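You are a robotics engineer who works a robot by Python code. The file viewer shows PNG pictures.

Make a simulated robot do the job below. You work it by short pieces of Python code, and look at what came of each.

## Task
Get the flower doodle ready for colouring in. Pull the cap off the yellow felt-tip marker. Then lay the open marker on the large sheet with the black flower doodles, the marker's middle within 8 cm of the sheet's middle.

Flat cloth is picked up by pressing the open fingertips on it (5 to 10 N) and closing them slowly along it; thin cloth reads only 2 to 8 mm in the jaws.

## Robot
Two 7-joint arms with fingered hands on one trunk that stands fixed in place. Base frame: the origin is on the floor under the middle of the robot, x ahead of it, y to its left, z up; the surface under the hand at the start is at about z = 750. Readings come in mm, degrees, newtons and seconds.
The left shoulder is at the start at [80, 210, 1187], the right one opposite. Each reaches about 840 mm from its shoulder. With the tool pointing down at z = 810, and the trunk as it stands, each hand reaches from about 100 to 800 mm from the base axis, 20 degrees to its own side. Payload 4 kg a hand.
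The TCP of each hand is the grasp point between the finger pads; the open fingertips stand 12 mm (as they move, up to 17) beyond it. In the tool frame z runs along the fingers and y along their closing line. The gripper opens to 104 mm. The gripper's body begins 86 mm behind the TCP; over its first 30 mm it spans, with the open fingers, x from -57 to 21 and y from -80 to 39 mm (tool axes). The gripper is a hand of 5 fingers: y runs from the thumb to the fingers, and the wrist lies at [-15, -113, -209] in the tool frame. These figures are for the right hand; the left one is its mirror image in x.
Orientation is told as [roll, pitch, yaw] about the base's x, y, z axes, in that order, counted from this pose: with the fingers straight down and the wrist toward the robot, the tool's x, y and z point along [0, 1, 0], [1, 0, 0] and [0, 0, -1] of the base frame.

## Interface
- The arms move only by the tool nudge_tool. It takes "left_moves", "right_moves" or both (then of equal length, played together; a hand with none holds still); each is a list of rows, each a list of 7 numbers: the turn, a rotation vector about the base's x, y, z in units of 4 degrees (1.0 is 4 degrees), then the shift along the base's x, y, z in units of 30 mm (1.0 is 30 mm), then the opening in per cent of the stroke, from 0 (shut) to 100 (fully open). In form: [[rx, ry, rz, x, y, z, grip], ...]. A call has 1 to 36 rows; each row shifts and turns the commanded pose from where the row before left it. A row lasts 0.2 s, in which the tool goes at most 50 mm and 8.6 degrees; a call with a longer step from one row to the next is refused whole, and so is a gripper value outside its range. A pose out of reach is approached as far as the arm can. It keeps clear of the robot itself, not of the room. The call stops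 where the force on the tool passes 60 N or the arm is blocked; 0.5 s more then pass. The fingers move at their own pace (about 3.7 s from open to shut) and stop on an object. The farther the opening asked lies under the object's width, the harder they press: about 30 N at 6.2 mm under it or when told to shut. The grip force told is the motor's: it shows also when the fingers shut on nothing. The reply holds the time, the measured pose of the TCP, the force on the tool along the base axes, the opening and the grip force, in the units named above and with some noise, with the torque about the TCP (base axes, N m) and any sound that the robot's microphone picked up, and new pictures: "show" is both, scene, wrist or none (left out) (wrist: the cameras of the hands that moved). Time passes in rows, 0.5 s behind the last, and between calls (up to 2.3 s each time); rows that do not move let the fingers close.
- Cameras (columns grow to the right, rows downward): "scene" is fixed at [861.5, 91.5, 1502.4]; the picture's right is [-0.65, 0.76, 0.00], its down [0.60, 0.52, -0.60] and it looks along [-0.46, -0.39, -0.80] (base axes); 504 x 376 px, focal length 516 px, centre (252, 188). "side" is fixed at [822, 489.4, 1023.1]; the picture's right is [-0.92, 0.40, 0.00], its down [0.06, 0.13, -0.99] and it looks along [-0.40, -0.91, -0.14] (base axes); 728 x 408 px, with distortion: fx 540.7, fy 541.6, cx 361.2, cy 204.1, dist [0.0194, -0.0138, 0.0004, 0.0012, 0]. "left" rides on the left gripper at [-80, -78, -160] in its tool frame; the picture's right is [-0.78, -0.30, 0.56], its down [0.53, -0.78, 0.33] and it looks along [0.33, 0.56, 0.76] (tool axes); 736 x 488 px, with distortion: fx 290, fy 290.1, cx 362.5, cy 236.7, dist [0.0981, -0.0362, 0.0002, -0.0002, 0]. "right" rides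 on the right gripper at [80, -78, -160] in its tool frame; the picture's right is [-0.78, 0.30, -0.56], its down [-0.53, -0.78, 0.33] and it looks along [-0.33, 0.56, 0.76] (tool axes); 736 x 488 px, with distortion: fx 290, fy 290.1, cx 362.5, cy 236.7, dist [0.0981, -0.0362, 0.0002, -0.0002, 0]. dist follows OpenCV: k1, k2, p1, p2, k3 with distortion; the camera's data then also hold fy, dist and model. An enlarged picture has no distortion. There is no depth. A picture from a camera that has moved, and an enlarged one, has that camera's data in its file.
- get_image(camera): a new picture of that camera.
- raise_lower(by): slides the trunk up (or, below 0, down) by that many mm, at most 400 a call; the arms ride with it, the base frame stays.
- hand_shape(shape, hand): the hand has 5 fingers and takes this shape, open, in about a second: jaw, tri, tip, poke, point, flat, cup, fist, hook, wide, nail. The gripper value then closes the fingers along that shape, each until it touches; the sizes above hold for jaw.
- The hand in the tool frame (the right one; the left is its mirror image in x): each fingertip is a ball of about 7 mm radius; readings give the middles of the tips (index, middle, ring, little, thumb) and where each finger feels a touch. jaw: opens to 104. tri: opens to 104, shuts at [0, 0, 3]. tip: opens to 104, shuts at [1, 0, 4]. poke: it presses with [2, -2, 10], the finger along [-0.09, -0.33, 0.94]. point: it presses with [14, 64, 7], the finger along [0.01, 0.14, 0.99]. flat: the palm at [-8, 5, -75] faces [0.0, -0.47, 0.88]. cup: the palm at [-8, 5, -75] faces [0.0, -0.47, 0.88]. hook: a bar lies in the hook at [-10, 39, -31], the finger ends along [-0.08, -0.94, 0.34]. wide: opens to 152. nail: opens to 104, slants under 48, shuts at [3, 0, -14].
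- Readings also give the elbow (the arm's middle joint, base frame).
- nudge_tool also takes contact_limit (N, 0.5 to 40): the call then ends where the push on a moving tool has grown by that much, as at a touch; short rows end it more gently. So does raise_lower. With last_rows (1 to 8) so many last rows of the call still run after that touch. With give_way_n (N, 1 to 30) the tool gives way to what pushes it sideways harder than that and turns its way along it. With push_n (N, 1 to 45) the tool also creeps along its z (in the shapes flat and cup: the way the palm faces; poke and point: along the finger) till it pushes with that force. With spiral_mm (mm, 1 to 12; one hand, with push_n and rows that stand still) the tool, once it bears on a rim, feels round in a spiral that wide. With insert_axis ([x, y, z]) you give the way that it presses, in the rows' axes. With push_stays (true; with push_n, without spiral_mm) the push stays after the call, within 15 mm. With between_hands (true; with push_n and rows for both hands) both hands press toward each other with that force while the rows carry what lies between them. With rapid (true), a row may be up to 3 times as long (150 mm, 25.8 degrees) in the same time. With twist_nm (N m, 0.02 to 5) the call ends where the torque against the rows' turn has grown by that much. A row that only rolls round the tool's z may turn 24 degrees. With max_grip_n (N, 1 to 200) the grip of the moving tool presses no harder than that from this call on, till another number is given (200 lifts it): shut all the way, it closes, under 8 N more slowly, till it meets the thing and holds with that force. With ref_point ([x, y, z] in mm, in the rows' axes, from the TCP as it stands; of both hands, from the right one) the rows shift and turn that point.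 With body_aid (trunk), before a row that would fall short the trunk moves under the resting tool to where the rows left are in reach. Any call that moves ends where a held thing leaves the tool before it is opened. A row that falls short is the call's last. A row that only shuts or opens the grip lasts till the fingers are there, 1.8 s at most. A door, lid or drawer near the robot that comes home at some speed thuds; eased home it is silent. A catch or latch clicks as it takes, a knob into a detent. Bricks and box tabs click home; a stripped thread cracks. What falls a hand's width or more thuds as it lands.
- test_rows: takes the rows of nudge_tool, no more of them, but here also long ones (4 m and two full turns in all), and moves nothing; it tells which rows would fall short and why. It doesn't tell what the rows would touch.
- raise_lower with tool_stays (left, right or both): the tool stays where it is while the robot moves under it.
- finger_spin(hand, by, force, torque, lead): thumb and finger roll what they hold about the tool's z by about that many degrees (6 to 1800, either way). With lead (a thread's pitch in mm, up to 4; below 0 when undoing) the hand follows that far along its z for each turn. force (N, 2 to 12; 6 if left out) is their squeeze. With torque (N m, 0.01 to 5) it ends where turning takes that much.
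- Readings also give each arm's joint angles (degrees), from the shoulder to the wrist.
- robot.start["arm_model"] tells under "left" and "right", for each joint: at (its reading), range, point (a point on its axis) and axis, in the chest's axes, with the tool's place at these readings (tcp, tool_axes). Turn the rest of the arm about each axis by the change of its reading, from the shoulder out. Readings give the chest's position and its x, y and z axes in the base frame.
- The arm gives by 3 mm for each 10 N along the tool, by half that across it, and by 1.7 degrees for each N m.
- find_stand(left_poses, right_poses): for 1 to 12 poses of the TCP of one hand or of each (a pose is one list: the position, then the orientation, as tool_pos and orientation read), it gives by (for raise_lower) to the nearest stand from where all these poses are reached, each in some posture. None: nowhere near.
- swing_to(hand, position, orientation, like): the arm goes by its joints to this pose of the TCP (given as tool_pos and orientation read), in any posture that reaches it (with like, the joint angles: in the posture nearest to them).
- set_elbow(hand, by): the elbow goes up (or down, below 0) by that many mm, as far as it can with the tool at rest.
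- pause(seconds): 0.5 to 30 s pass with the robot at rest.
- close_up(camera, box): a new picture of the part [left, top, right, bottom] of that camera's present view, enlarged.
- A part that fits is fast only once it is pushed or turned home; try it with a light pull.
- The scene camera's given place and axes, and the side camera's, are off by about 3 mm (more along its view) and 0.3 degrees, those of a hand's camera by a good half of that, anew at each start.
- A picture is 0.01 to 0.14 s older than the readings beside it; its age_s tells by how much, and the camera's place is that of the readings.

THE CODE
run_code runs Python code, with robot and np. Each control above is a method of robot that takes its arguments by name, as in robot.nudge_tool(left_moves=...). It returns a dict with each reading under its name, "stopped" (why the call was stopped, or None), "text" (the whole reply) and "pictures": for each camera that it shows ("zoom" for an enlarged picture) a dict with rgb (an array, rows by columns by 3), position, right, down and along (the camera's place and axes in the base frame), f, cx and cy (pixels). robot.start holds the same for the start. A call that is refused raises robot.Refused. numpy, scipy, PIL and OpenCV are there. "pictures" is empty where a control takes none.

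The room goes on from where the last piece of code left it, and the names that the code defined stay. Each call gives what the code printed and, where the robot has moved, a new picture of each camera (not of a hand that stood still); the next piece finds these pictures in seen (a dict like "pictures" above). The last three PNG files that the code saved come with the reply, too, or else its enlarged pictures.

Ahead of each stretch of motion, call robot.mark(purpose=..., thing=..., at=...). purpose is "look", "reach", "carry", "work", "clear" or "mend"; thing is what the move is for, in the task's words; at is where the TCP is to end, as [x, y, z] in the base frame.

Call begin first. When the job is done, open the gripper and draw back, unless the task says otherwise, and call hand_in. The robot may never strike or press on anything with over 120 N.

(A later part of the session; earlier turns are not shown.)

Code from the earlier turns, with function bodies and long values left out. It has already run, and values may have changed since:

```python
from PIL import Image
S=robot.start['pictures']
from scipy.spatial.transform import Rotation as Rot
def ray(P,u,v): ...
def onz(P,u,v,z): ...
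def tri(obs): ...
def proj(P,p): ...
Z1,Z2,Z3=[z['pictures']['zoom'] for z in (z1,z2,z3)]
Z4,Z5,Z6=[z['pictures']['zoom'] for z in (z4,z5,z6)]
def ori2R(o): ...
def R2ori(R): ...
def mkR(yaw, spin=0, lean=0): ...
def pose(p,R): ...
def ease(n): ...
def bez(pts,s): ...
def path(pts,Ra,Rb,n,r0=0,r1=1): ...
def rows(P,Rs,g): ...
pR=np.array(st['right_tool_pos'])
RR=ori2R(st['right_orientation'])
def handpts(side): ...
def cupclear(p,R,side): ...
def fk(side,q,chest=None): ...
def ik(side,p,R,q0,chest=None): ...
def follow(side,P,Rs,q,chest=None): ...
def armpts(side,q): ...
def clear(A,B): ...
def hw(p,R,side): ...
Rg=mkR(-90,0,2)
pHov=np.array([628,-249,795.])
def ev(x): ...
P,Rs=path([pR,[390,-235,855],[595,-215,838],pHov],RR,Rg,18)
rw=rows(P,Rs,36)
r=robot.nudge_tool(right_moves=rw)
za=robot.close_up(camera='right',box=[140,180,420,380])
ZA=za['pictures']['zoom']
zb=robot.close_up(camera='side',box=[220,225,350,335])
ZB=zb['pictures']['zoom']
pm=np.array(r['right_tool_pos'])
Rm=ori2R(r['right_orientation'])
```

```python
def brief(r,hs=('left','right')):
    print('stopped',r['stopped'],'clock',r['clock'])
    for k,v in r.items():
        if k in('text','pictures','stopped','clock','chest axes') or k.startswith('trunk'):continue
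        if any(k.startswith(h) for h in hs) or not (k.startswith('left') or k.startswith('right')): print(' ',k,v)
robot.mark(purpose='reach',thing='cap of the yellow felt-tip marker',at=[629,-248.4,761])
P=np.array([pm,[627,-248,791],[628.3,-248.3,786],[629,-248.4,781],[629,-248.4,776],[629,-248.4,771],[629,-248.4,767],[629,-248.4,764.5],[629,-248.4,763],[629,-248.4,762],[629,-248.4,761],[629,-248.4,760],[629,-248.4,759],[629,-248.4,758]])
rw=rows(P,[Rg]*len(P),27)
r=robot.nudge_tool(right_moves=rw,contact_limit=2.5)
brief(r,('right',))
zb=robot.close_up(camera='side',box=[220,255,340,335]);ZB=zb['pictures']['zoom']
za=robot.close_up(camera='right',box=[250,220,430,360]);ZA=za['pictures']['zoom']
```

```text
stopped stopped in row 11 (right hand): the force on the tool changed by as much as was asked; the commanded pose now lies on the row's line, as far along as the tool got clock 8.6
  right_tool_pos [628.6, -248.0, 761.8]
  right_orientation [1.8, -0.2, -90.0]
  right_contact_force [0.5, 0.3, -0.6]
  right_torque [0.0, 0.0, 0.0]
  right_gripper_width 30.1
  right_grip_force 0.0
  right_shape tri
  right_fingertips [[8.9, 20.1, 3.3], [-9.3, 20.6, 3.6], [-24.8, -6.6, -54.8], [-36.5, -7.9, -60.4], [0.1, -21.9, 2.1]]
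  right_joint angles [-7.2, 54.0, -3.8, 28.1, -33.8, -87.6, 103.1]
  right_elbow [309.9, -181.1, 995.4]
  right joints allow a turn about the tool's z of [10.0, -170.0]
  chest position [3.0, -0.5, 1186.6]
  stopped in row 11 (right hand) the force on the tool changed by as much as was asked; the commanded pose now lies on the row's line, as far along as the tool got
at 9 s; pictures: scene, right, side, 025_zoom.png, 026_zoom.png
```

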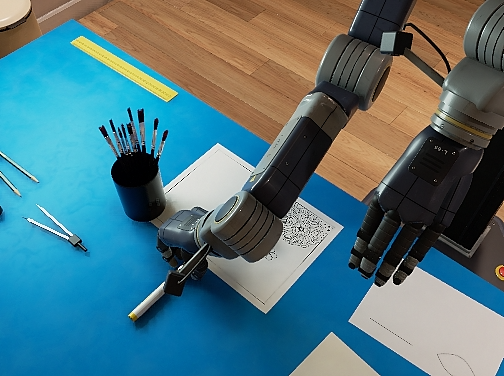

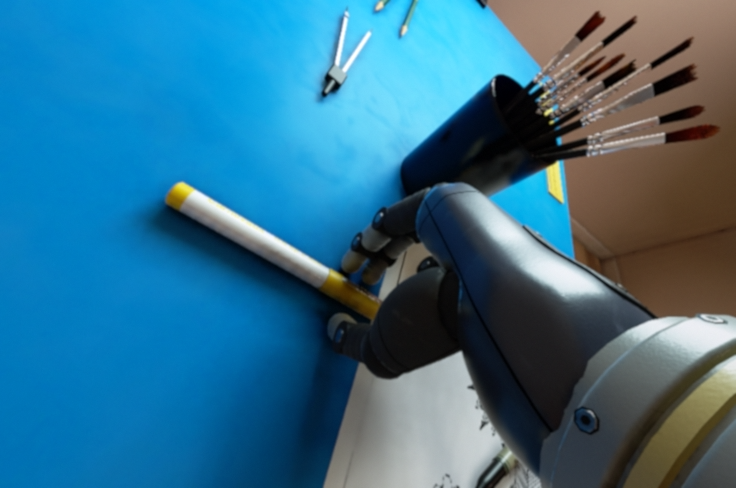

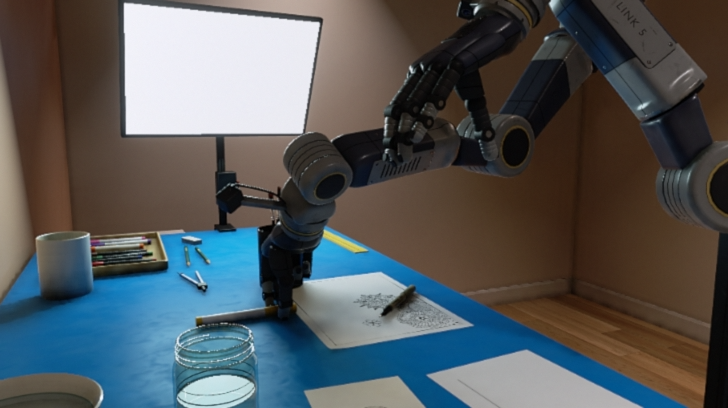

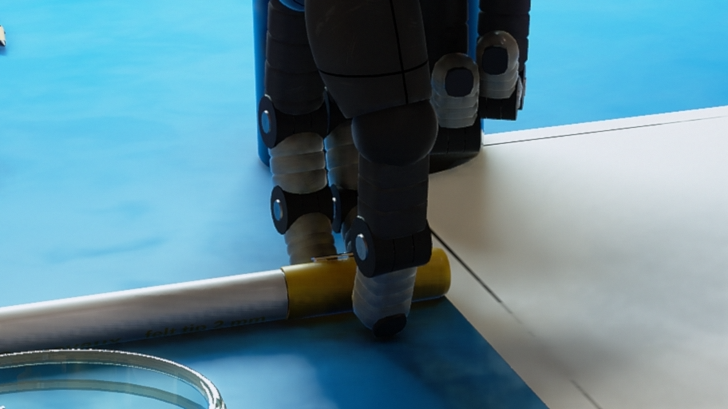

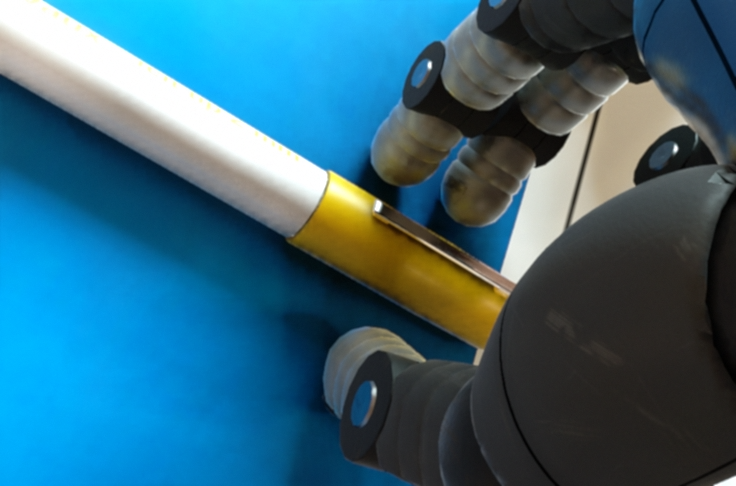

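```python
r=robot.nudge_tool(right_moves=[[0,0,0,0,0,-0.8/30,20],[0,0,0,0,0,0,0],[0,0,0,0,0,0,0],[0,0,0,0,0,0,0]],max_grip_n=28)
brief(r,('right',))
zb=robot.close_up(camera='side',box=[220,255,340,335]);ZB=zb['pictures']['zoom']
za=robot.close_up(camera='right',box=[250,220,430,360]);ZA=za['pictures']['zoom']
```

```text
stopped None clock 10.0
  right_tool_pos [629.8, -248.7, 761.3]
  right_orientation [1.8, -0.2, -90.0]
  right_contact_force [-0.1, 0.3, 1.0]
  right_mean force [-0.01, -0.3, 0.04]
  right_torque [-0.01, -0.02, 0.03]
  right_gripper_width 13.0
  right_grip_force 28.2
  right_shape tri
  right_fingertips [[9.0, 10.9, 2.4], [-8.5, 12.3, 3.3], [-25.3, -7.1, -62.9], [-35.5, -7.5, -68.1], [1.0, -10.7, 1.1]]
  right_touch [[9.2, 6.9, 3.0], [-7.5, 8.5, 1.6], None, None, [1.1, -7.2, 1.1]]
  right_joint angles [-7.2, 53.9, -3.8, 28.0, -33.9, -87.5, 103.2]
  right_elbow [309.9, -181.1, 995.4]
  right joints allow a turn about the tool's z of [10.0, -170.0]
  chest position [2.9, -0.5, 1186.6]
at 10 s; pictures: scene, right, side, 029_zoom.png, 030_zoom.png
```

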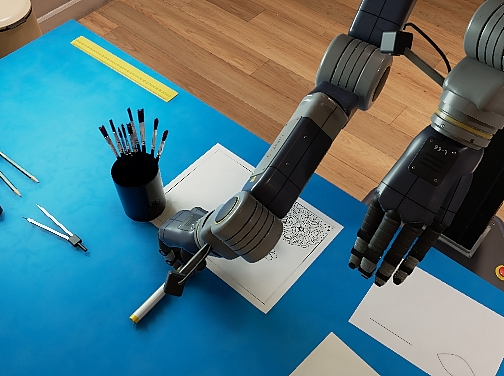

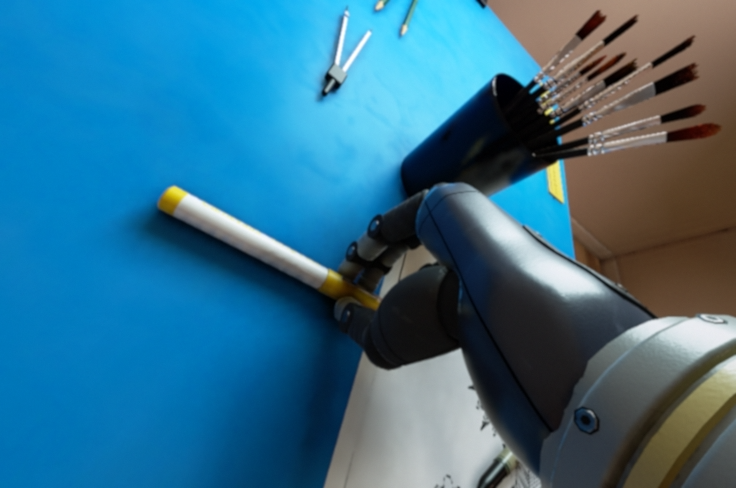

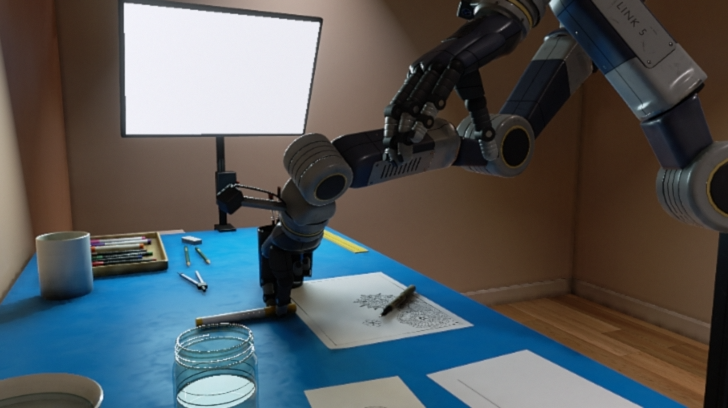

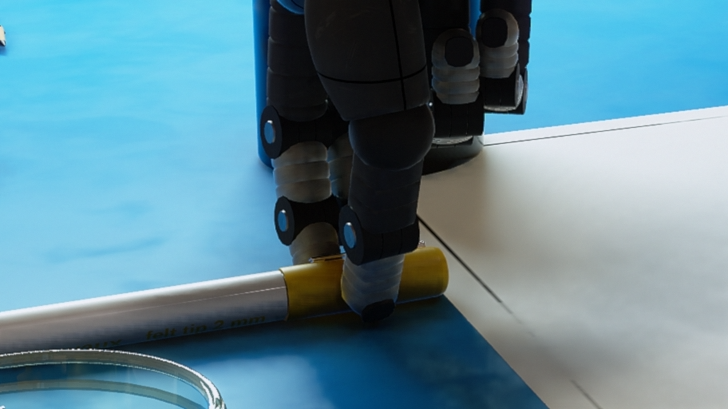

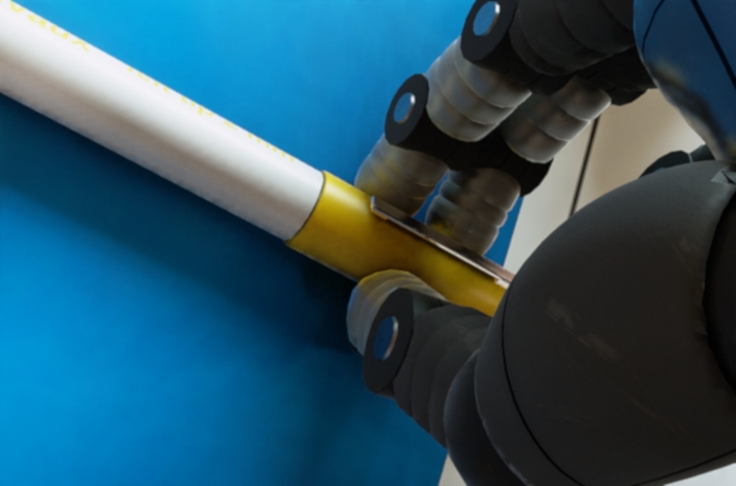

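```python
pR=np.array([629.3,-248.4,761.2]);RR=ori2R(r['right_orientation'])
pL=np.array(r['left_tool_pos']);RL=ori2R(r['left_orientation'])
yawH=-35
pH=np.array([485,-195,840.]);RrH=mkR(yawH,20,0);RlH=mkR(yawH,-32,0);aH=mkR(yawH)[:,0]
pLg=pH+72*aH;pLpre=pLg-42*RlH[:,2]
n=16
PR,RsR=path([pR,pR+[0,0,75],[560,-205,840],pH],RR,RrH,n,0.08,1)
PL,RsL=path([pL,pL+[-10,0,-30],pLpre-40*RlH[:,2]+20*aH,pLpre],RL,RlH,n)
oR=follow('right',PR,RsR,r['right_joint angles']);oL=follow('left',PL,RsL,r['left_joint angles'])
for i in range(0,n+1):
    print(i,PR[i].round(),PL[i].round(),clear(armpts('right',oR[i][0]),armpts('left',oL[i][0])),round(cupclear(PR[i],RsR[i],'right')))
print(oR[-1],oL[-1])
rwR=rows(PR,RsR,0);rwL=rows(PL,RsL,36)
ex=[[0,0,0,*(42*RlH[:,2]/30),36]]
print(robot.test_rows(right_moves=rwR+[[0]*7],left_moves=rwL+[[float(x) for x in ex[0]]])['text'])
print('ruler',onz(S['scene'],167,102,750),onz(S['scene'],178,93,750))
```

```text
0 [ 629. -248.  761.] [516.   2. 994.] (58, 28, 18) 35
1 [ 629. -248.  765.] [515.   1. 992.] (57, 28, 18) 35
2 [ 629. -248.  773.] [514.   1. 988.] (54, 28, 18) 35
3 [ 627. -247.  785.] [512.  -2. 982.] (51, 28, 19) 34
4 [ 622. -244.  797.] [510.  -8. 974.] (45, 28, 19) 33
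5 [ 615. -240.  808.] [509. -16. 965.] (40, 28, 19) 33
6 [ 607. -236.  816.] [508. -26. 956.] (36, 28, 20) 32
7 [ 597. -231.  823.] [507. -38. 946.] (30, 28, 20) 31
8 [ 585. -225.  829.] [506. -50. 936.] (26, 28, 20) 33
9 [ 572. -220.  833.] [505. -63. 926.] (26, 28, 20) 36
10 [ 558. -214.  836.] [505. -76. 916.] (20, 34, 29) 41
11 [ 543. -209.  838.] [505. -89. 907.] (13, 34, 29) 47
12 [ 527. -204.  839.] [ 506. -100.  897.] (9, 34, 29) 54
13 [ 511. -200.  840.] [ 506. -111.  888.] (10, 34, 29) 63
14 [ 498. -197.  840.] [ 507. -118.  881.] (15, 34, 29) 69
15 [ 489. -196.  840.] [ 508. -122.  877.] (19, 34, 29) 74
16 [ 485. -195.  840.] [ 508. -123.  876.] (20, 29, 15) 76
(array([   0.  ,   26.99,   -4.77,   92.41,   -8.89, -105.89,   36.03]), np.float64(0.00019124500330723685)) (array([-25.  ,  14.27, -14.44,  91.98,  -4.1 , -37.13,   8.  ]), np.float64(0.0004516832660284018))
every row is in reach
left fingertips at the last pose, as now bent (base frame): [[564.0, -169.0, 869.0], [575.0, -156.0, 869.0], [583.0, -141.0, 873.0], [582.0, -122.0, 887.0], [485.0, -107.0, 808.0]]
right fingertips at the last pose, as now bent (base frame): [[498.0, -193.0, 834.0], [488.0, -208.0, 833.0], [483.0, -224.0, 902.0], [477.0, -234.0, 907.0], [477.0, -188.0, 843.0]]
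ruler [ 375.77 -560.56  750.  ] [ 341.6  -562.78  750.  ]
at 10 s; pictures: scene, side
```

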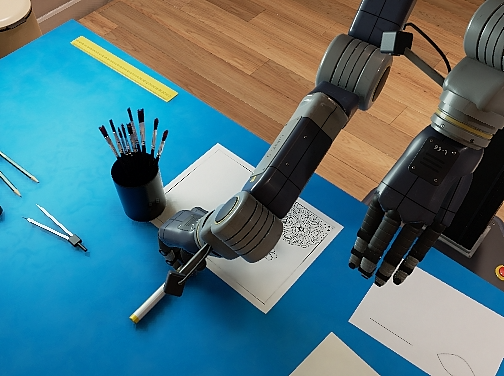

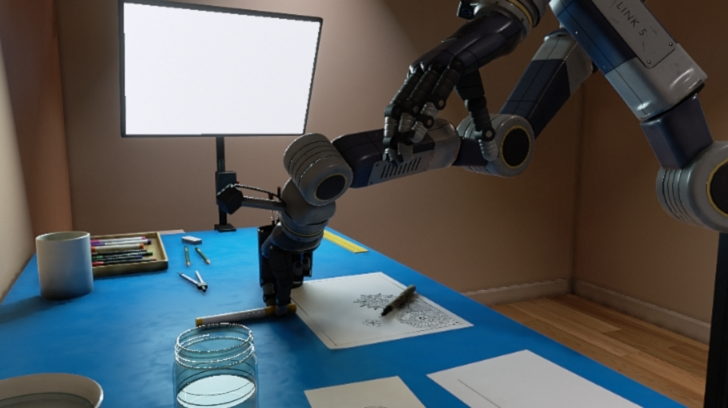

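```python
z1=robot.close_up(camera='side',box=[190,90,480,330]);A=z1['pictures']['zoom']
z2=robot.close_up(camera='scene',box=[130,130,330,310]);B=z2['pictures']['zoom']
from PIL import ImageDraw
W=armpts('right',r['right_joint angles'])
for nm,Pc in (('a.png',A),('b.png',B)):
    im=Image.fromarray(Pc['rgb']).resize((Pc['rgb'].shape[1]*2,Pc['rgb'].shape[0]*2),Image.LANCZOS);d=ImageDraw.Draw(im)
    for w in W:
        u,v=proj(Pc,w[:3])*2;rad=2*w[3]*Pc['f']/((w[:3]-Pc['position'])@Pc['along'])
        d.ellipse([u-rad,v-rad,u+rad,v+rad],outline=(255,0,0))
    im.save(nm)
```

```text
at 10 s; pictures: a.png, b.png
```

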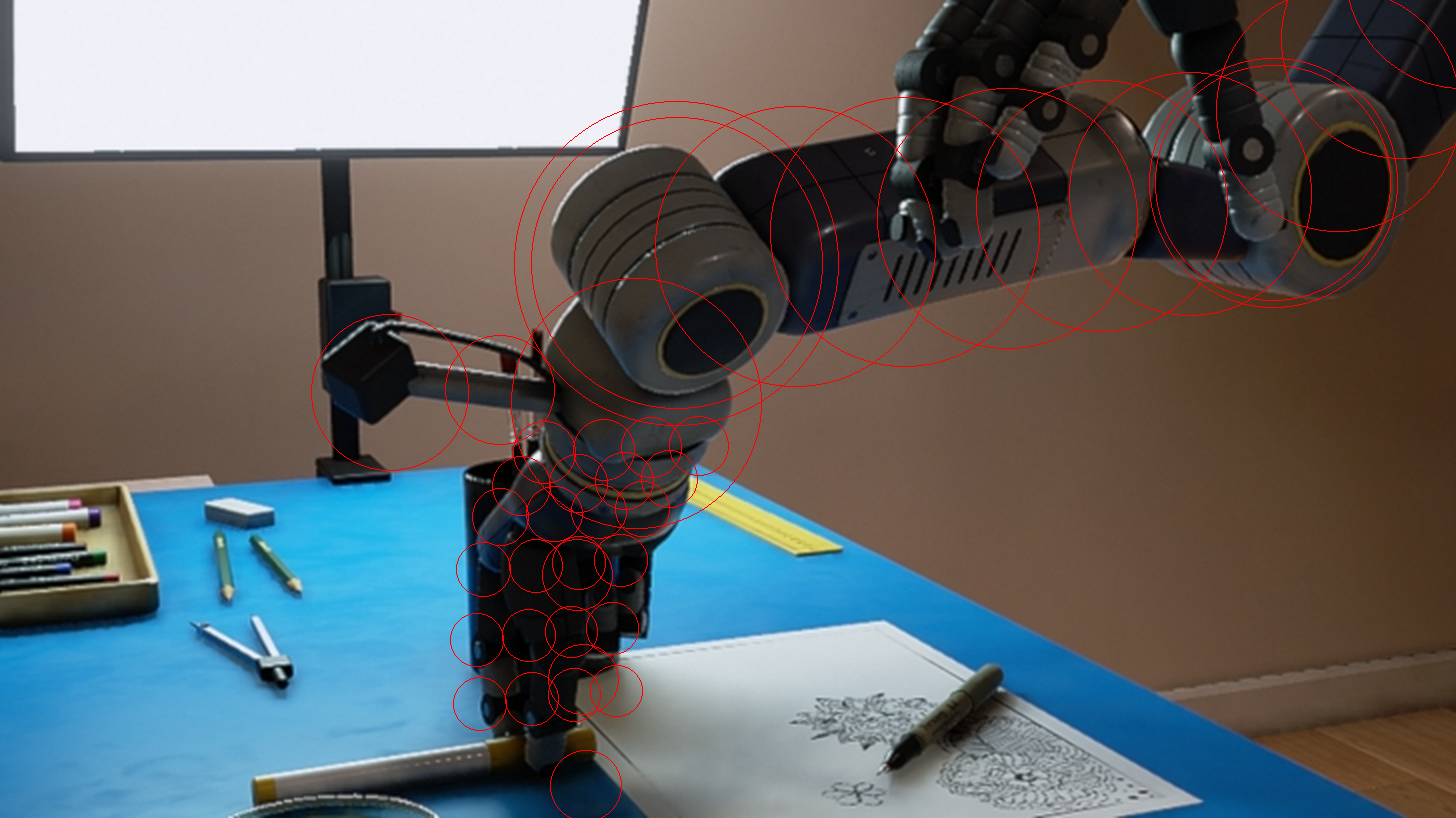

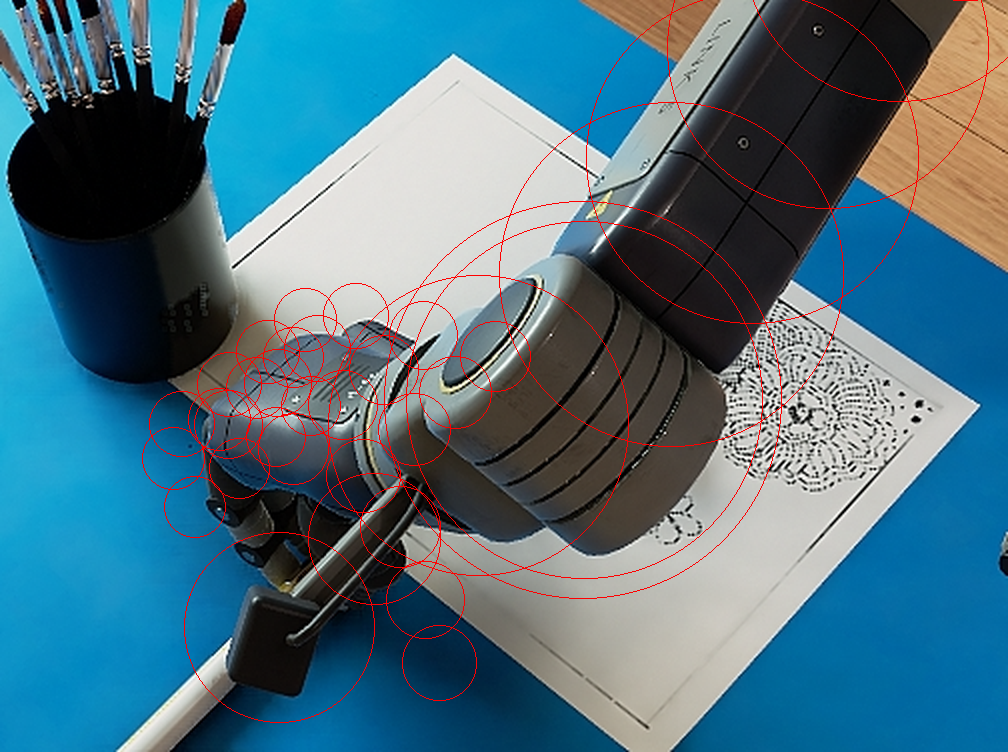

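```python
RrH=mkR(yawH,23,0);RlH=mkR(yawH,-34,0)
pLg=pH+72*aH;pLpre=pLg-36*RlH[:,2]
PR,RsR=path([pR,pR+[0,0,75],[560,-205,840],pH],RR,RrH,16,0.08,1)
PL,RsL=path([pL,pL+[-10,0,-30],pLpre-40*RlH[:,2]+25*aH,pLpre],RL,RlH,16)
PR=np.r_[PR,[PR[-1]]*3];RsR=np.r_[RsR,[RsR[-1]]*3]
PL=np.r_[[PL[0]]*3,PL];RsL=np.r_[[RsL[0]]*3,RsL]
oR=follow('right',PR,RsR,r['right_joint angles']);oL=follow('left',PL,RsL,r['left_joint angles'])
cl=[clear(armpts('right',a[0]),armpts('left',b[0]))[0] for a,b in zip(oR,oL)];print(cl)
rwR=rows(PR,RsR,0);rwL=rows(PL,RsL,34)
t=robot.test_rows(right_moves=rwR,left_moves=rwL)['text'];print(t[:60])
if min(cl)>=18 and t.startswith('every row'):
    robot.mark(purpose='reach',thing='barrel of the yellow felt-tip marker',at=[float(x) for x in pLg.round()])
    robot.hand_shape(shape='tri',hand='left')
    robot.mark(purpose='carry',thing='yellow felt-tip marker',at=[float(x) for x in pH])
    r=robot.nudge_tool(right_moves=rwR,left_moves=rwL)
    brief(r)
```

```text
[58, 58, 56, 58, 60, 63, 65, 62, 59, 57, 48, 32, 21, 7, 2, 7, 16, 23, 26, 25]
every row is in reach
left fingertips at the last pose, as n
at 10 s; pictures: scene, side
```

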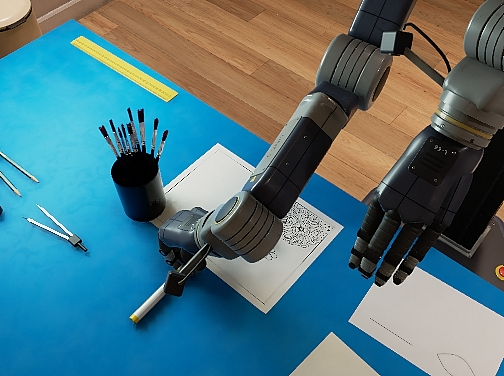

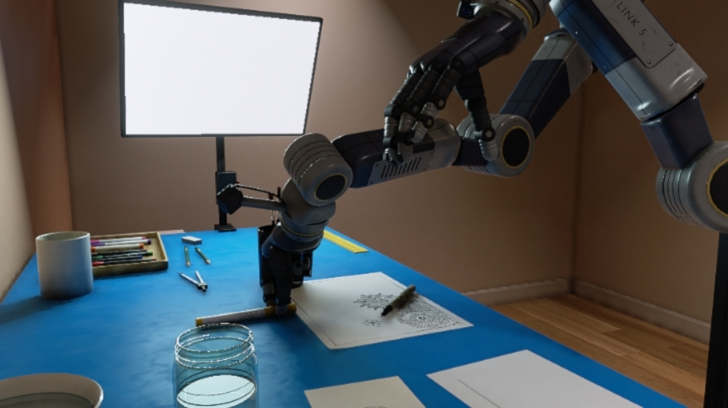

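```python
PR0,RsR0=path([pR,pR+[0,0,75],[560,-205,840],pH],RR,RrH,16,0.08,1)
def mk(lag,c1,c2,r1):
    PL,RsL=path([pL,pL+c1,pLpre+c2,pLpre],RL,RlH,16+lag,0,r1)
    PR=np.r_[PR0,[PR0[-1]]*lag];RsR=np.r_[RsR0,[RsR0[-1]]*lag]
    oR=follow('right',PR,RsR,r['right_joint angles']);oL=follow('left',PL,RsL,r['left_joint angles'])
    cl=[clear(armpts('right',a[0]),armpts('left',b[0])) for a,b in zip(oR,oL)]
    return PR,RsR,PL,RsL,cl
for args in [(3,[0,0,-60],55*aH-5*RlH[:,2],0.8),(3,[-10,-10,-70],45*aH-10*RlH[:,2],0.85),(4,[0,-10,-70],50*aH,0.9),(4,[-10,0,-70],[0,55,10],0.9)]:
    cl=mk(*args)[-1];print([c[0] for c in cl],min(cl))
```

```text
[58, 57, 54, 52, 51, 52, 51, 52, 50, 46, 44, 38, 28, 21, 20, 22, 26, 27, 27, 25] (20, 29, 20)
[58, 57, 53, 50, 49, 50, 48, 48, 42, 38, 35, 34, 27, 20, 19, 22, 25, 27, 27, 25] (19, 29, 20)
[58, 57, 53, 51, 50, 51, 49, 48, 41, 36, 33, 31, 26, 20, 20, 22, 25, 27, 28, 27, 25] (20, 29, 20)
[58, 57, 55, 53, 54, 57, 56, 57, 52, 47, 44, 42, 36, 25, 21, 21, 23, 26, 27, 27, 25] (21, 29, 20)
at 10 s; pictures: none, as the robot has not moved
```

```python
PR,RsR,PL,RsL,cl=mk(3,[-10,0,-70],[5,55,2],0.82);print(min(cl))
rwR=rows(PR,RsR,0);rwL=rows(PL,RsL,34)
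t=robot.test_rows(right_moves=rwR,left_moves=rwL)['text'];print(t[:22])
assert min(cl)[0]>=18 and t.startswith('every row')
robot.mark(purpose='reach',thing='barrel of the yellow felt-tip marker',at=[float(x) for x in pLg.round()])
robot.hand_shape(shape='tri',hand='left')
robot.mark(purpose='carry',thing='yellow felt-tip marker',at=[float(x) for x in pH])
r=robot.nudge_tool(right_moves=rwR,left_moves=rwL)
brief(r)
```

```text
(25, 22, 19)
every row is in reach

stopped None clock 15.7
  left_tool_pos [510.1, -123.4, 870.8]
  left_orientation [0.0, -33.8, -35.0]
  left_contact_force [0.5, -0.4, 0.5]
  left_torque [-0.02, 0.03, 0.01]
  left_gripper_width 35.5
  left_grip_force 0.0
  left_shape tri
  left_fingertips [[-8.4, 24.4, 3.9], [9.2, 24.6, 3.7], [25.1, -7.7, -54.5], [36.1, -7.8, -61.7], [0.4, -25.3, 2.5]]
  left_joint angles [-26.1, 12.4, -13.0, 92.2, -4.6, -33.6, 7.7]
  left_elbow [121.9, 192.4, 892.7]
  right_tool_pos [484.3, -195.5, 840.4]
  right_orientation [0.2, 23.0, -35.2]
  right_contact_force [0.7, 0.1, 0.2]
  right_torque [-0.01, 0.02, 0.03]
  right_gripper_width 12.6
  right_grip_force 28.3
  right_shape tri
  right_fingertips [[9.5, 12.3, 3.7], [-8.5, 12.3, 3.3], [-25.3, -3.8, -65.0], [-37.0, -4.7, -71.1], [1.7, -10.4, 0.6]]
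  right_touch [[8.7, 8.1, 3.1], [-7.9, 6.6, 1.9], None, None, [2.2, -6.1, 1.6]]
  right_joint angles [-0.5, 28.1, -2.4, 91.6, -7.7, -108.1, 34.9]
  right_elbow [202.2, -208.8, 911.2]
  left joints allow a turn about the tool's z of [180.0, -80.0]
  right joints allow a turn about the tool's z of [20.0, -150.0]
  chest position [3.0, -0.3, 1187.4]
at 16 s; pictures: scene, right, left, side
```

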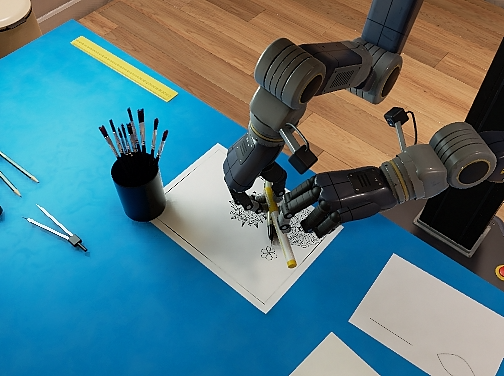

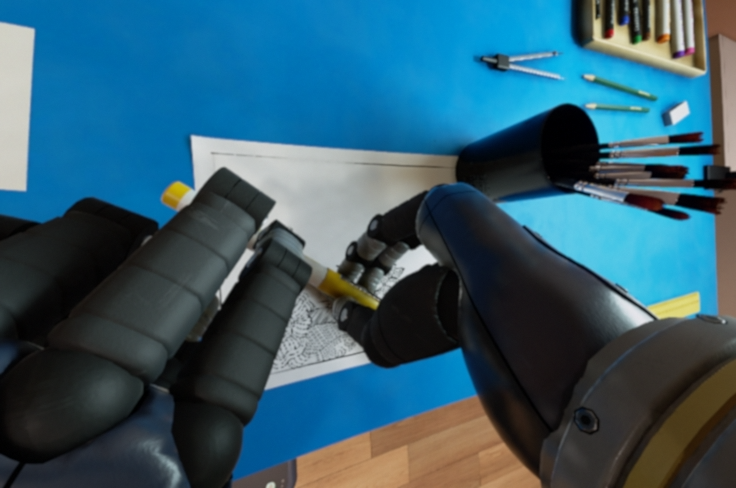

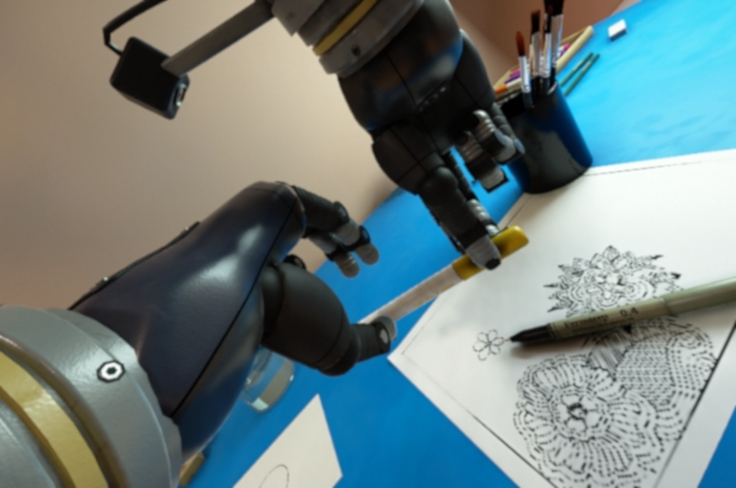

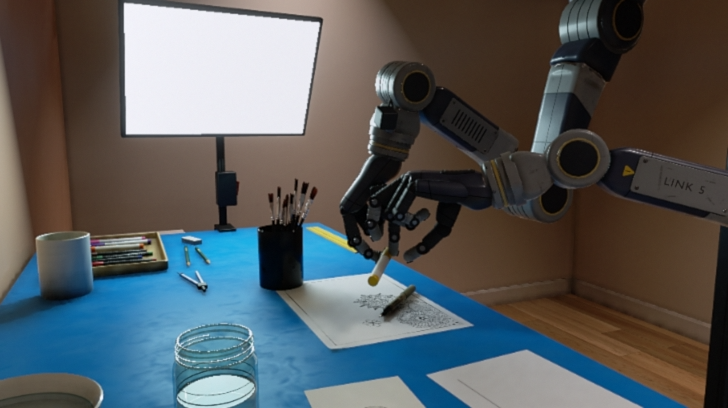

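```python
ZL=robot.close_up(camera='left',box=[320,200,545,360])['pictures']['zoom']
ZR=robot.close_up(camera='right',box=[150,160,420,350])['pictures']['zoom']
ZS=robot.close_up(camera='side',box=[325,205,455,295])['pictures']['zoom']
ZC=robot.close_up(camera='scene',box=[220,175,345,275])['pictures']['zoom']
Image.fromarray(ZL['rgb']).save('a.png');Image.fromarray(ZR['rgb']).save('b.png')
im=Image.new('RGB',(728+504,409));im.paste(Image.fromarray(ZS['rgb']),(0,0));im.paste(Image.fromarray(ZC['rgb']),(728,0));im.save('c.png')
```

```text
at 16 s; pictures: a.png, b.png, c.png
```

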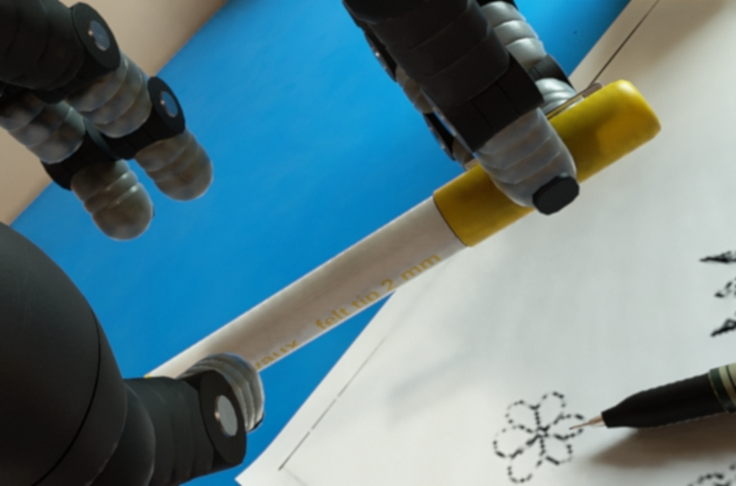

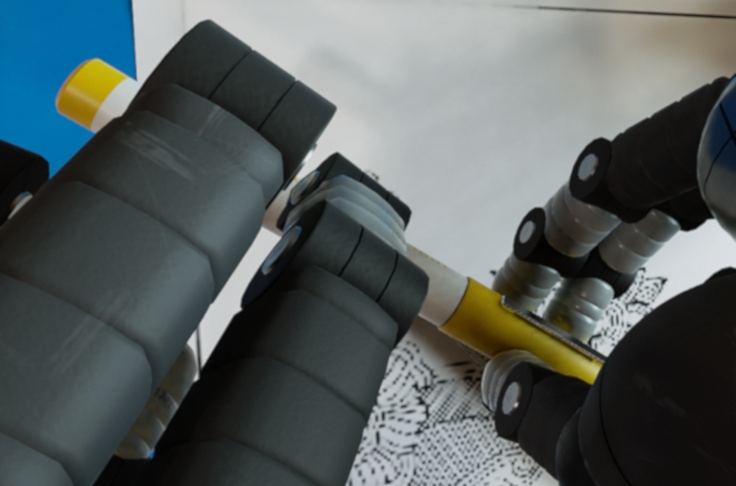

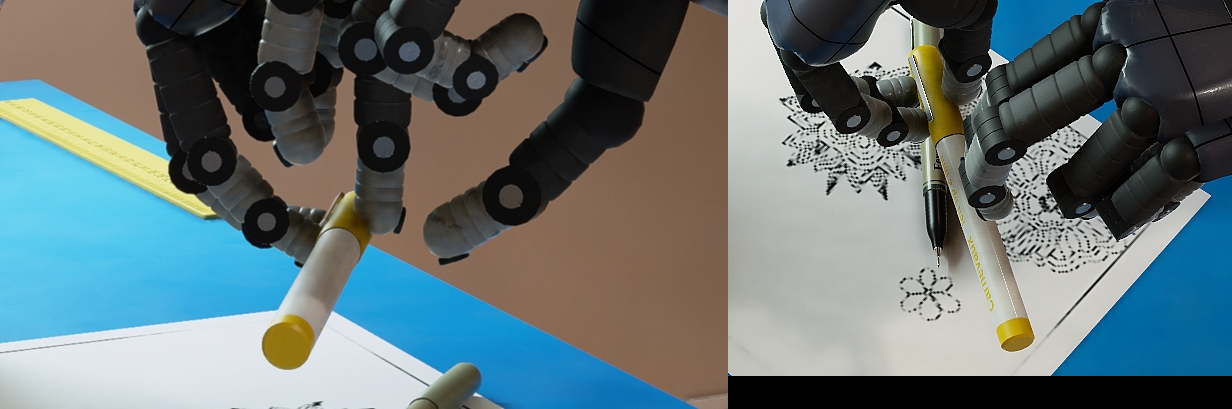

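```python
pRm=np.array(r['right_tool_pos']);RRm=ori2R(r['right_orientation'])
pLm=np.array(r['left_tool_pos']);RLm=ori2R(r['left_orientation'])
tail,e=tri([(ZR,76,84),(ZS,286,345),(ZC,1017-728,341)]);print(tail,e)
seam,e=tri([(ZL,451,220),(ZR,454,303),(ZS,341,248),(ZC,948-728,143)]);print(seam,e)
seam2,e=tri([(ZL,451,220),(ZR,454,303)]);print(seam2,e)
# axis from the two hand cameras' planes
def plane(P,a,b):
    o,d1=ray(P,*a);_,d2=ray(P,*b);n=np.cross(d1,d2);return o,n/np.linalg.norm(n)
oL_,nL=plane(ZL,(644,104),(248,348.5));oR_,nR=plane(ZR,(76,84),(454,303))
ax=np.cross(nL,nR);ax/=np.linalg.norm(ax);ax*=np.sign(ax@aH)
o,d=ray(ZR,76,84);tail2=o+d*((oL_-o)@nL)/(d@nL);print('tail2',tail2,'axis',ax,(tail-seam)/np.linalg.norm(tail-seam),np.linalg.norm(tail2-seam2))
for nm,p in (('tail',tail),('tail2',tail2),('seam',seam),('seam2',seam2)):
    print(nm,'R',RRm.T@(p-pRm),'L',RLm.T@(p-pLm))
for t in np.array(r['left_fingertips'])[[0,1,4]]:
    w=pLm+RLm@t;print(w,proj(ZL,w),proj(ZS,w),proj(ZC,w)+[728,0])
for s in (0,25,50,75,94): 
    p=seam2+ax*s;print(s,proj(ZL,p),proj(ZS,p),proj(ZC,p)+[728,0])
```

```text
[548.98 -97.81 834.  ] [2.43 1.52 2.92]
[ 494.96 -175.78  836.26] [0.12 2.33 0.57 2.81]
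[ 494.81 -174.45  836.31] [1.08 1.08]
tail2 [549.54 -94.97 831.61] axis [ 0.57  0.82 -0.05] [ 0.57  0.82 -0.02] 96.6119496842234
tail R [117.08  -0.68   7.65] L [43.26 -6.2  40.13]
tail2 R [119.71  -0.84  10.32] L [45.91 -8.5  41.46]
seam R [22.24 -0.83  4.92] L [-51.59  -4.55  38.51]
seam2 R [23.24 -1.67  5.23] L [-50.59  -5.26  37.98]
[ 523.67 -143.16  881.13] [181.76 170.81] [300.99 130.77] [976.25 174.56]
[ 533.81 -128.77  881.41] [123.23 207.75] [290.19 141.98] [989.24 212.07]
[ 494.25 -111.81  854.65] [220.08 389.35] [441.32 234.11] [1082.12  207.69]
0 [448.36 223.93] [341.91 247.47] [955.94 148.73]
25 [358.09 279.7 ] [329.31 271.72] [972.89 199.7 ]
50 [274.84 331.13] [315.85 297.61] [990.43 252.45]
75 [197.83 378.7 ] [301.45 325.31] [1008.59  307.08]
94 [143.06 412.54] [289.81 347.7 ] [1022.83  349.92]
at 16 s; pictures: none, as the robot has not moved
```

```python
axm=(ax+2*(tail-seam)/np.linalg.norm(tail-seam));axm/=np.linalg.norm(axm)
rv=np.cross(RLm[:,0],axm);RLg=Rot.from_rotvec(rv).as_matrix()@RLm
pLg=pLm+RLm@np.array([-1,-5.8,36.8])
robot.mark(purpose='reach',thing='barrel of the yellow felt-tip marker',at=[float(x) for x in pLg.round()])
P,Rs=path([pLm,pLm+RLm@np.array([-1,-5.8,14]),pLg],RLm,RLg,6)
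r=robot.nudge_tool(left_moves=rows(P,Rs,27))
brief(r)
ZL=robot.close_up(camera='left',box=[300,190,525,350])['pictures']['zoom']
ZS=robot.close_up(camera='side',box=[325,205,455,295])['pictures']['zoom']
ZC=robot.close_up(camera='scene',box=[220,175,345,275])['pictures']['zoom']
```

```text
stopped None clock 17.3
  left_tool_pos [521.2, -134.5, 836.4]
  left_orientation [-2.2, -34.0, -33.4]
  left_contact_force [0.2, -0.6, -0.5]
  left_torque [0.01, 0.02, 0.03]
  left_gripper_width 27.1
  left_grip_force 0.1
  left_shape tri
  left_fingertips [[-9.0, 21.4, 4.0], [8.1, 20.9, 4.3], [25.1, -7.7, -54.5], [37.1, -8.1, -61.7], [0.4, -22.3, 2.7]]
  left_joint angles [-26.9, 13.6, -12.3, 83.8, -5.8, -26.2, 11.0]
  left_elbow [125.0, 191.0, 889.7]
  right_tool_pos [484.3, -195.5, 840.4]
  right_orientation [0.2, 23.0, -35.2]
  right_contact_force [-0.5, 0.8, -0.6]
  right_torque [-0.02, -0.01, 0.01]
  right_gripper_width 12.6
  right_grip_force 28.1
  right_shape tri
  right_fingertips [[7.9, 11.5, 3.0], [-7.8, 11.1, 1.7], [-25.3, -3.8, -65.0], [-37.0, -4.7, -71.1], [3.9, -11.1, 1.0]]
  right_touch [[8.0, 7.6, 3.0], [-8.5, 6.4, 1.0], None, None, [3.4, -7.0, 0.7]]
  right_joint angles [-0.5, 28.1, -2.4, 91.6, -7.7, -108.1, 34.9]
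  right_elbow [202.2, -208.8, 911.2]
  left joints allow a turn about the tool's z of [0.0, -70.0]
  chest position [3.1, -0.3, 1187.4]
at 17 s; pictures: scene, left, side, 047_zoom.png, 048_zoom.png, 049_zoom.png
```

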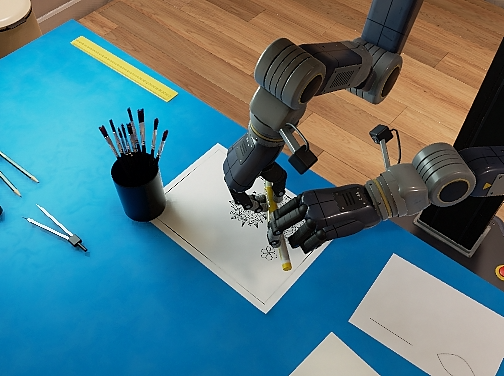

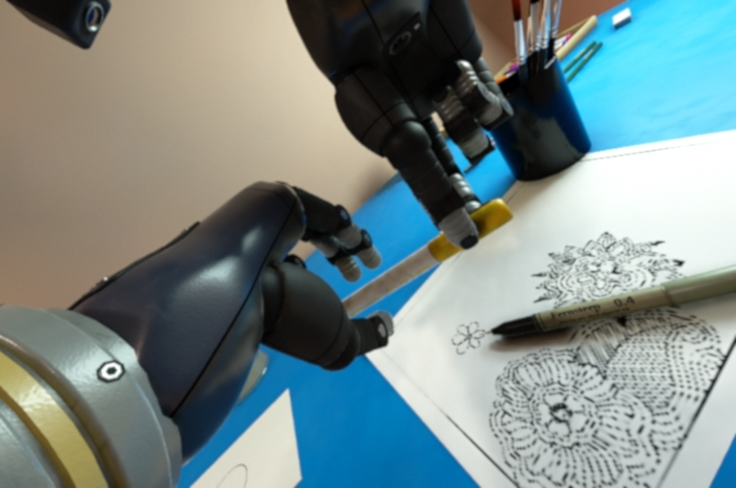

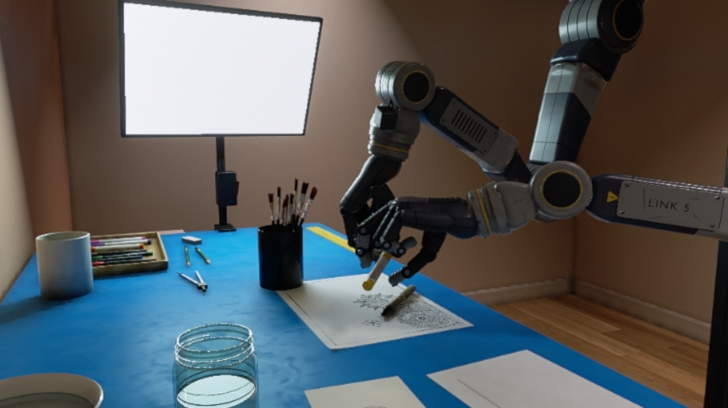

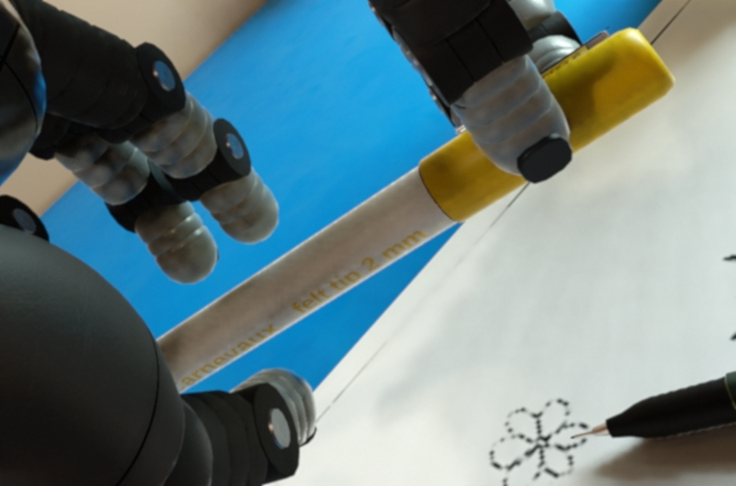

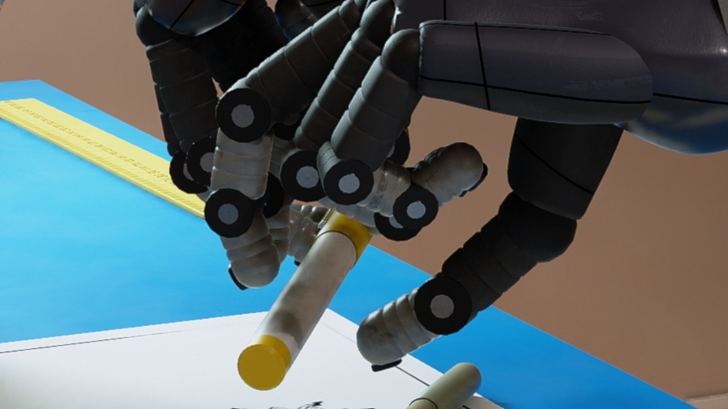

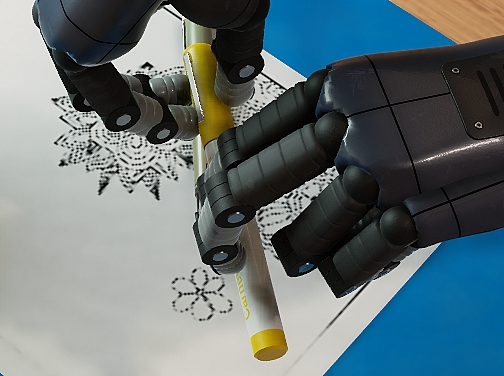

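```python
pLm=np.array(r['left_tool_pos']);RLm=ori2R(r['left_orientation'])
tailb,e=tri([(ZS,261,366),(ZC,270,351)]);print(tailb,e)
taila,e=tri([(ZS,286,345),(ZC,1017-728,341)]);print(taila,e)
seamb,e=tri([(ZS,340,248),(ZC,219,143)]);seama,e=tri([(ZS,341,248),(ZC,220,143)])
tn=tail+tailb-taila;sn=seam+seamb-seama
print('L frame tail',RLm.T@(tn-pLm),'seam',RLm.T@(sn-pLm))
print('R frame tail',RRm.T@(tn-pRm),'seam',RRm.T@(sn-pRm))
for s in (0,.25,.5,.75): print(proj(ZL,sn+(tn-sn)*s),proj(ZS,sn+(tn-sn)*s))
for t in np.array(r['left_fingertips'])[[0,1,4]]:
    w=pLm+RLm@t;print(proj(ZL,w),proj(ZS,w))
o1,n1=plane(ZL,(436,194),(170,364));o2,n2=plane(ZS,(340,248),(261,366));o3,n3=plane(ZC,(219,143),(270,351))
for x in (-50,0,44):
    N=np.array([n1,n2,n3]);b=np.array([n@(o-pLm-RLm[:,0]*x) for o,n in ((o1,n1),(o2,n2),(o3,n3))])
    print(x,np.linalg.lstsq(N@RLm[:,1:],b,rcond=None)[:2],(N@RLm[:,1:]).round(2).tolist(),b)
```

```text
[ 552.34 -106.46  824.7 ] [0.43 0.43]
[ 547.08 -101.63  831.32] [0.39 0.39]
L frame tail [45.25  3.29 11.37] seam [-49.01   0.86   2.71]
R frame tail [116.16   8.43  10.97] seam [22.08 -0.47  4.84]
[440.52 190.42] [338.48 246.73]
[347.55 248.5 ] [321.09 272.56]
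[263.78 300.83] [302.61 299.99]
[187.93 348.22] [282.96 329.17]
[254.29 209.85] [258.41 246.7 ]
[198.48 248.81] [248.5  264.75]
[282.45 406.03] [378.69 339.76]
-50 (array([0.98, 4.45]), array([1.08])) [[0.9, -0.44], [1.0, 0.03], [0.72, 0.69]] [-0.5   0.32  4.16]
0 (array([1.93, 9.02]), array([0.39])) [[0.9, -0.44], [1.0, 0.03], [0.72, 0.69]] [-1.86  1.73  7.85]
44 (array([ 2.77, 13.05]), array([0.06])) [[0.9, -0.44], [1.0, 0.03], [0.72, 0.69]] [-3.06  2.97 11.1 ]
at 17 s; pictures: none, as the robot has not moved
```

```python
d=RLm@np.array([0,2.3,6.8]);rv=np.degrees(np.cross(RLm[:,0],(tn-sn)/np.linalg.norm(tn-sn)))
robot.mark(purpose='reach',thing='barrel of the yellow felt-tip marker',at=[float(x) for x in (pLm+d).round()])
r=robot.nudge_tool(left_moves=[[*map(float,rv/4),*map(float,d/30),22],[0,0,0,0,0,0,0]],max_grip_n=22)
brief(r)
def look3():
    global ZL,ZS,ZC,ZR
    ZL=robot.close_up(camera='left',box=[300,180,525,340])['pictures']['zoom']
    ZS=robot.close_up(camera='side',box=[325,205,455,295])['pictures']['zoom']
    ZC=robot.close_up(camera='scene',box=[220,175,345,275])['pictures']['zoom']
    ZR=robot.close_up(camera='right',box=[250,220,430,360])['pictures']['zoom']
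    Image.fromarray(ZL['rgb']).save('a.png');Image.fromarray(ZR['rgb']).save('b.png')
    im=Image.new('RGB',(728+504,409));im.paste(Image.fromarray(ZS['rgb']),(0,0));im.paste(Image.fromarray(ZC['rgb']),(728,0));im.save('c.png')
look3()
```

```text
stopped None clock 19.1
  left_tool_pos [526.0, -135.9, 833.8]
  left_orientation [-6.7, -33.9, -35.3]
  left_contact_force [1.6, 0.6, 0.4]
  left_torque [-0.01, 0.03, 0.04]
  left_gripper_width 7.3
  left_grip_force 21.7
  left_shape tri
  left_fingertips [[-9.5, 10.6, 4.5], [9.0, 10.1, 3.3], [25.1, -7.7, -59.7], [36.1, -7.8, -66.0], [-0.3, -11.8, 2.4]]
  left_touch [[-8.8, 6.3, 3.1], [8.3, 6.1, 3.4], None, None, [-0.7, -7.3, 3.3]]
  left_joint angles [-19.4, 15.1, -17.4, 81.2, 14.2, -24.8, -4.4]
  left_elbow [137.4, 198.4, 892.6]
  right_tool_pos [484.3, -195.5, 840.2]
  right_orientation [0.1, 23.0, -35.3]
  right_contact_force [0.1, 0.0, -1.0]
  right_torque [-0.03, 0.02, 0.01]
  right_gripper_width 12.6
  right_grip_force 27.9
  right_shape tri
  right_fingertips [[7.9, 11.5, 3.0], [-7.8, 11.1, 1.7], [-25.3, -3.8, -65.0], [-37.0, -4.7, -71.1], [1.8, -10.1, 1.3]]
  right_touch [[8.1, 7.9, 2.9], [-7.6, 6.5, 1.9], None, None, [2.0, -6.7, 1.2]]
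  right_joint angles [-0.5, 28.1, -2.4, 91.5, -7.7, -108.1, 35.0]
  right_elbow [202.2, -208.8, 911.2]
  left joints allow a turn about the tool's z of [190.0, 0.0]
  chest position [3.1, -0.3, 1187.4]
at 19 s; pictures: scene, left, side, a.png, b.png, c.png
```

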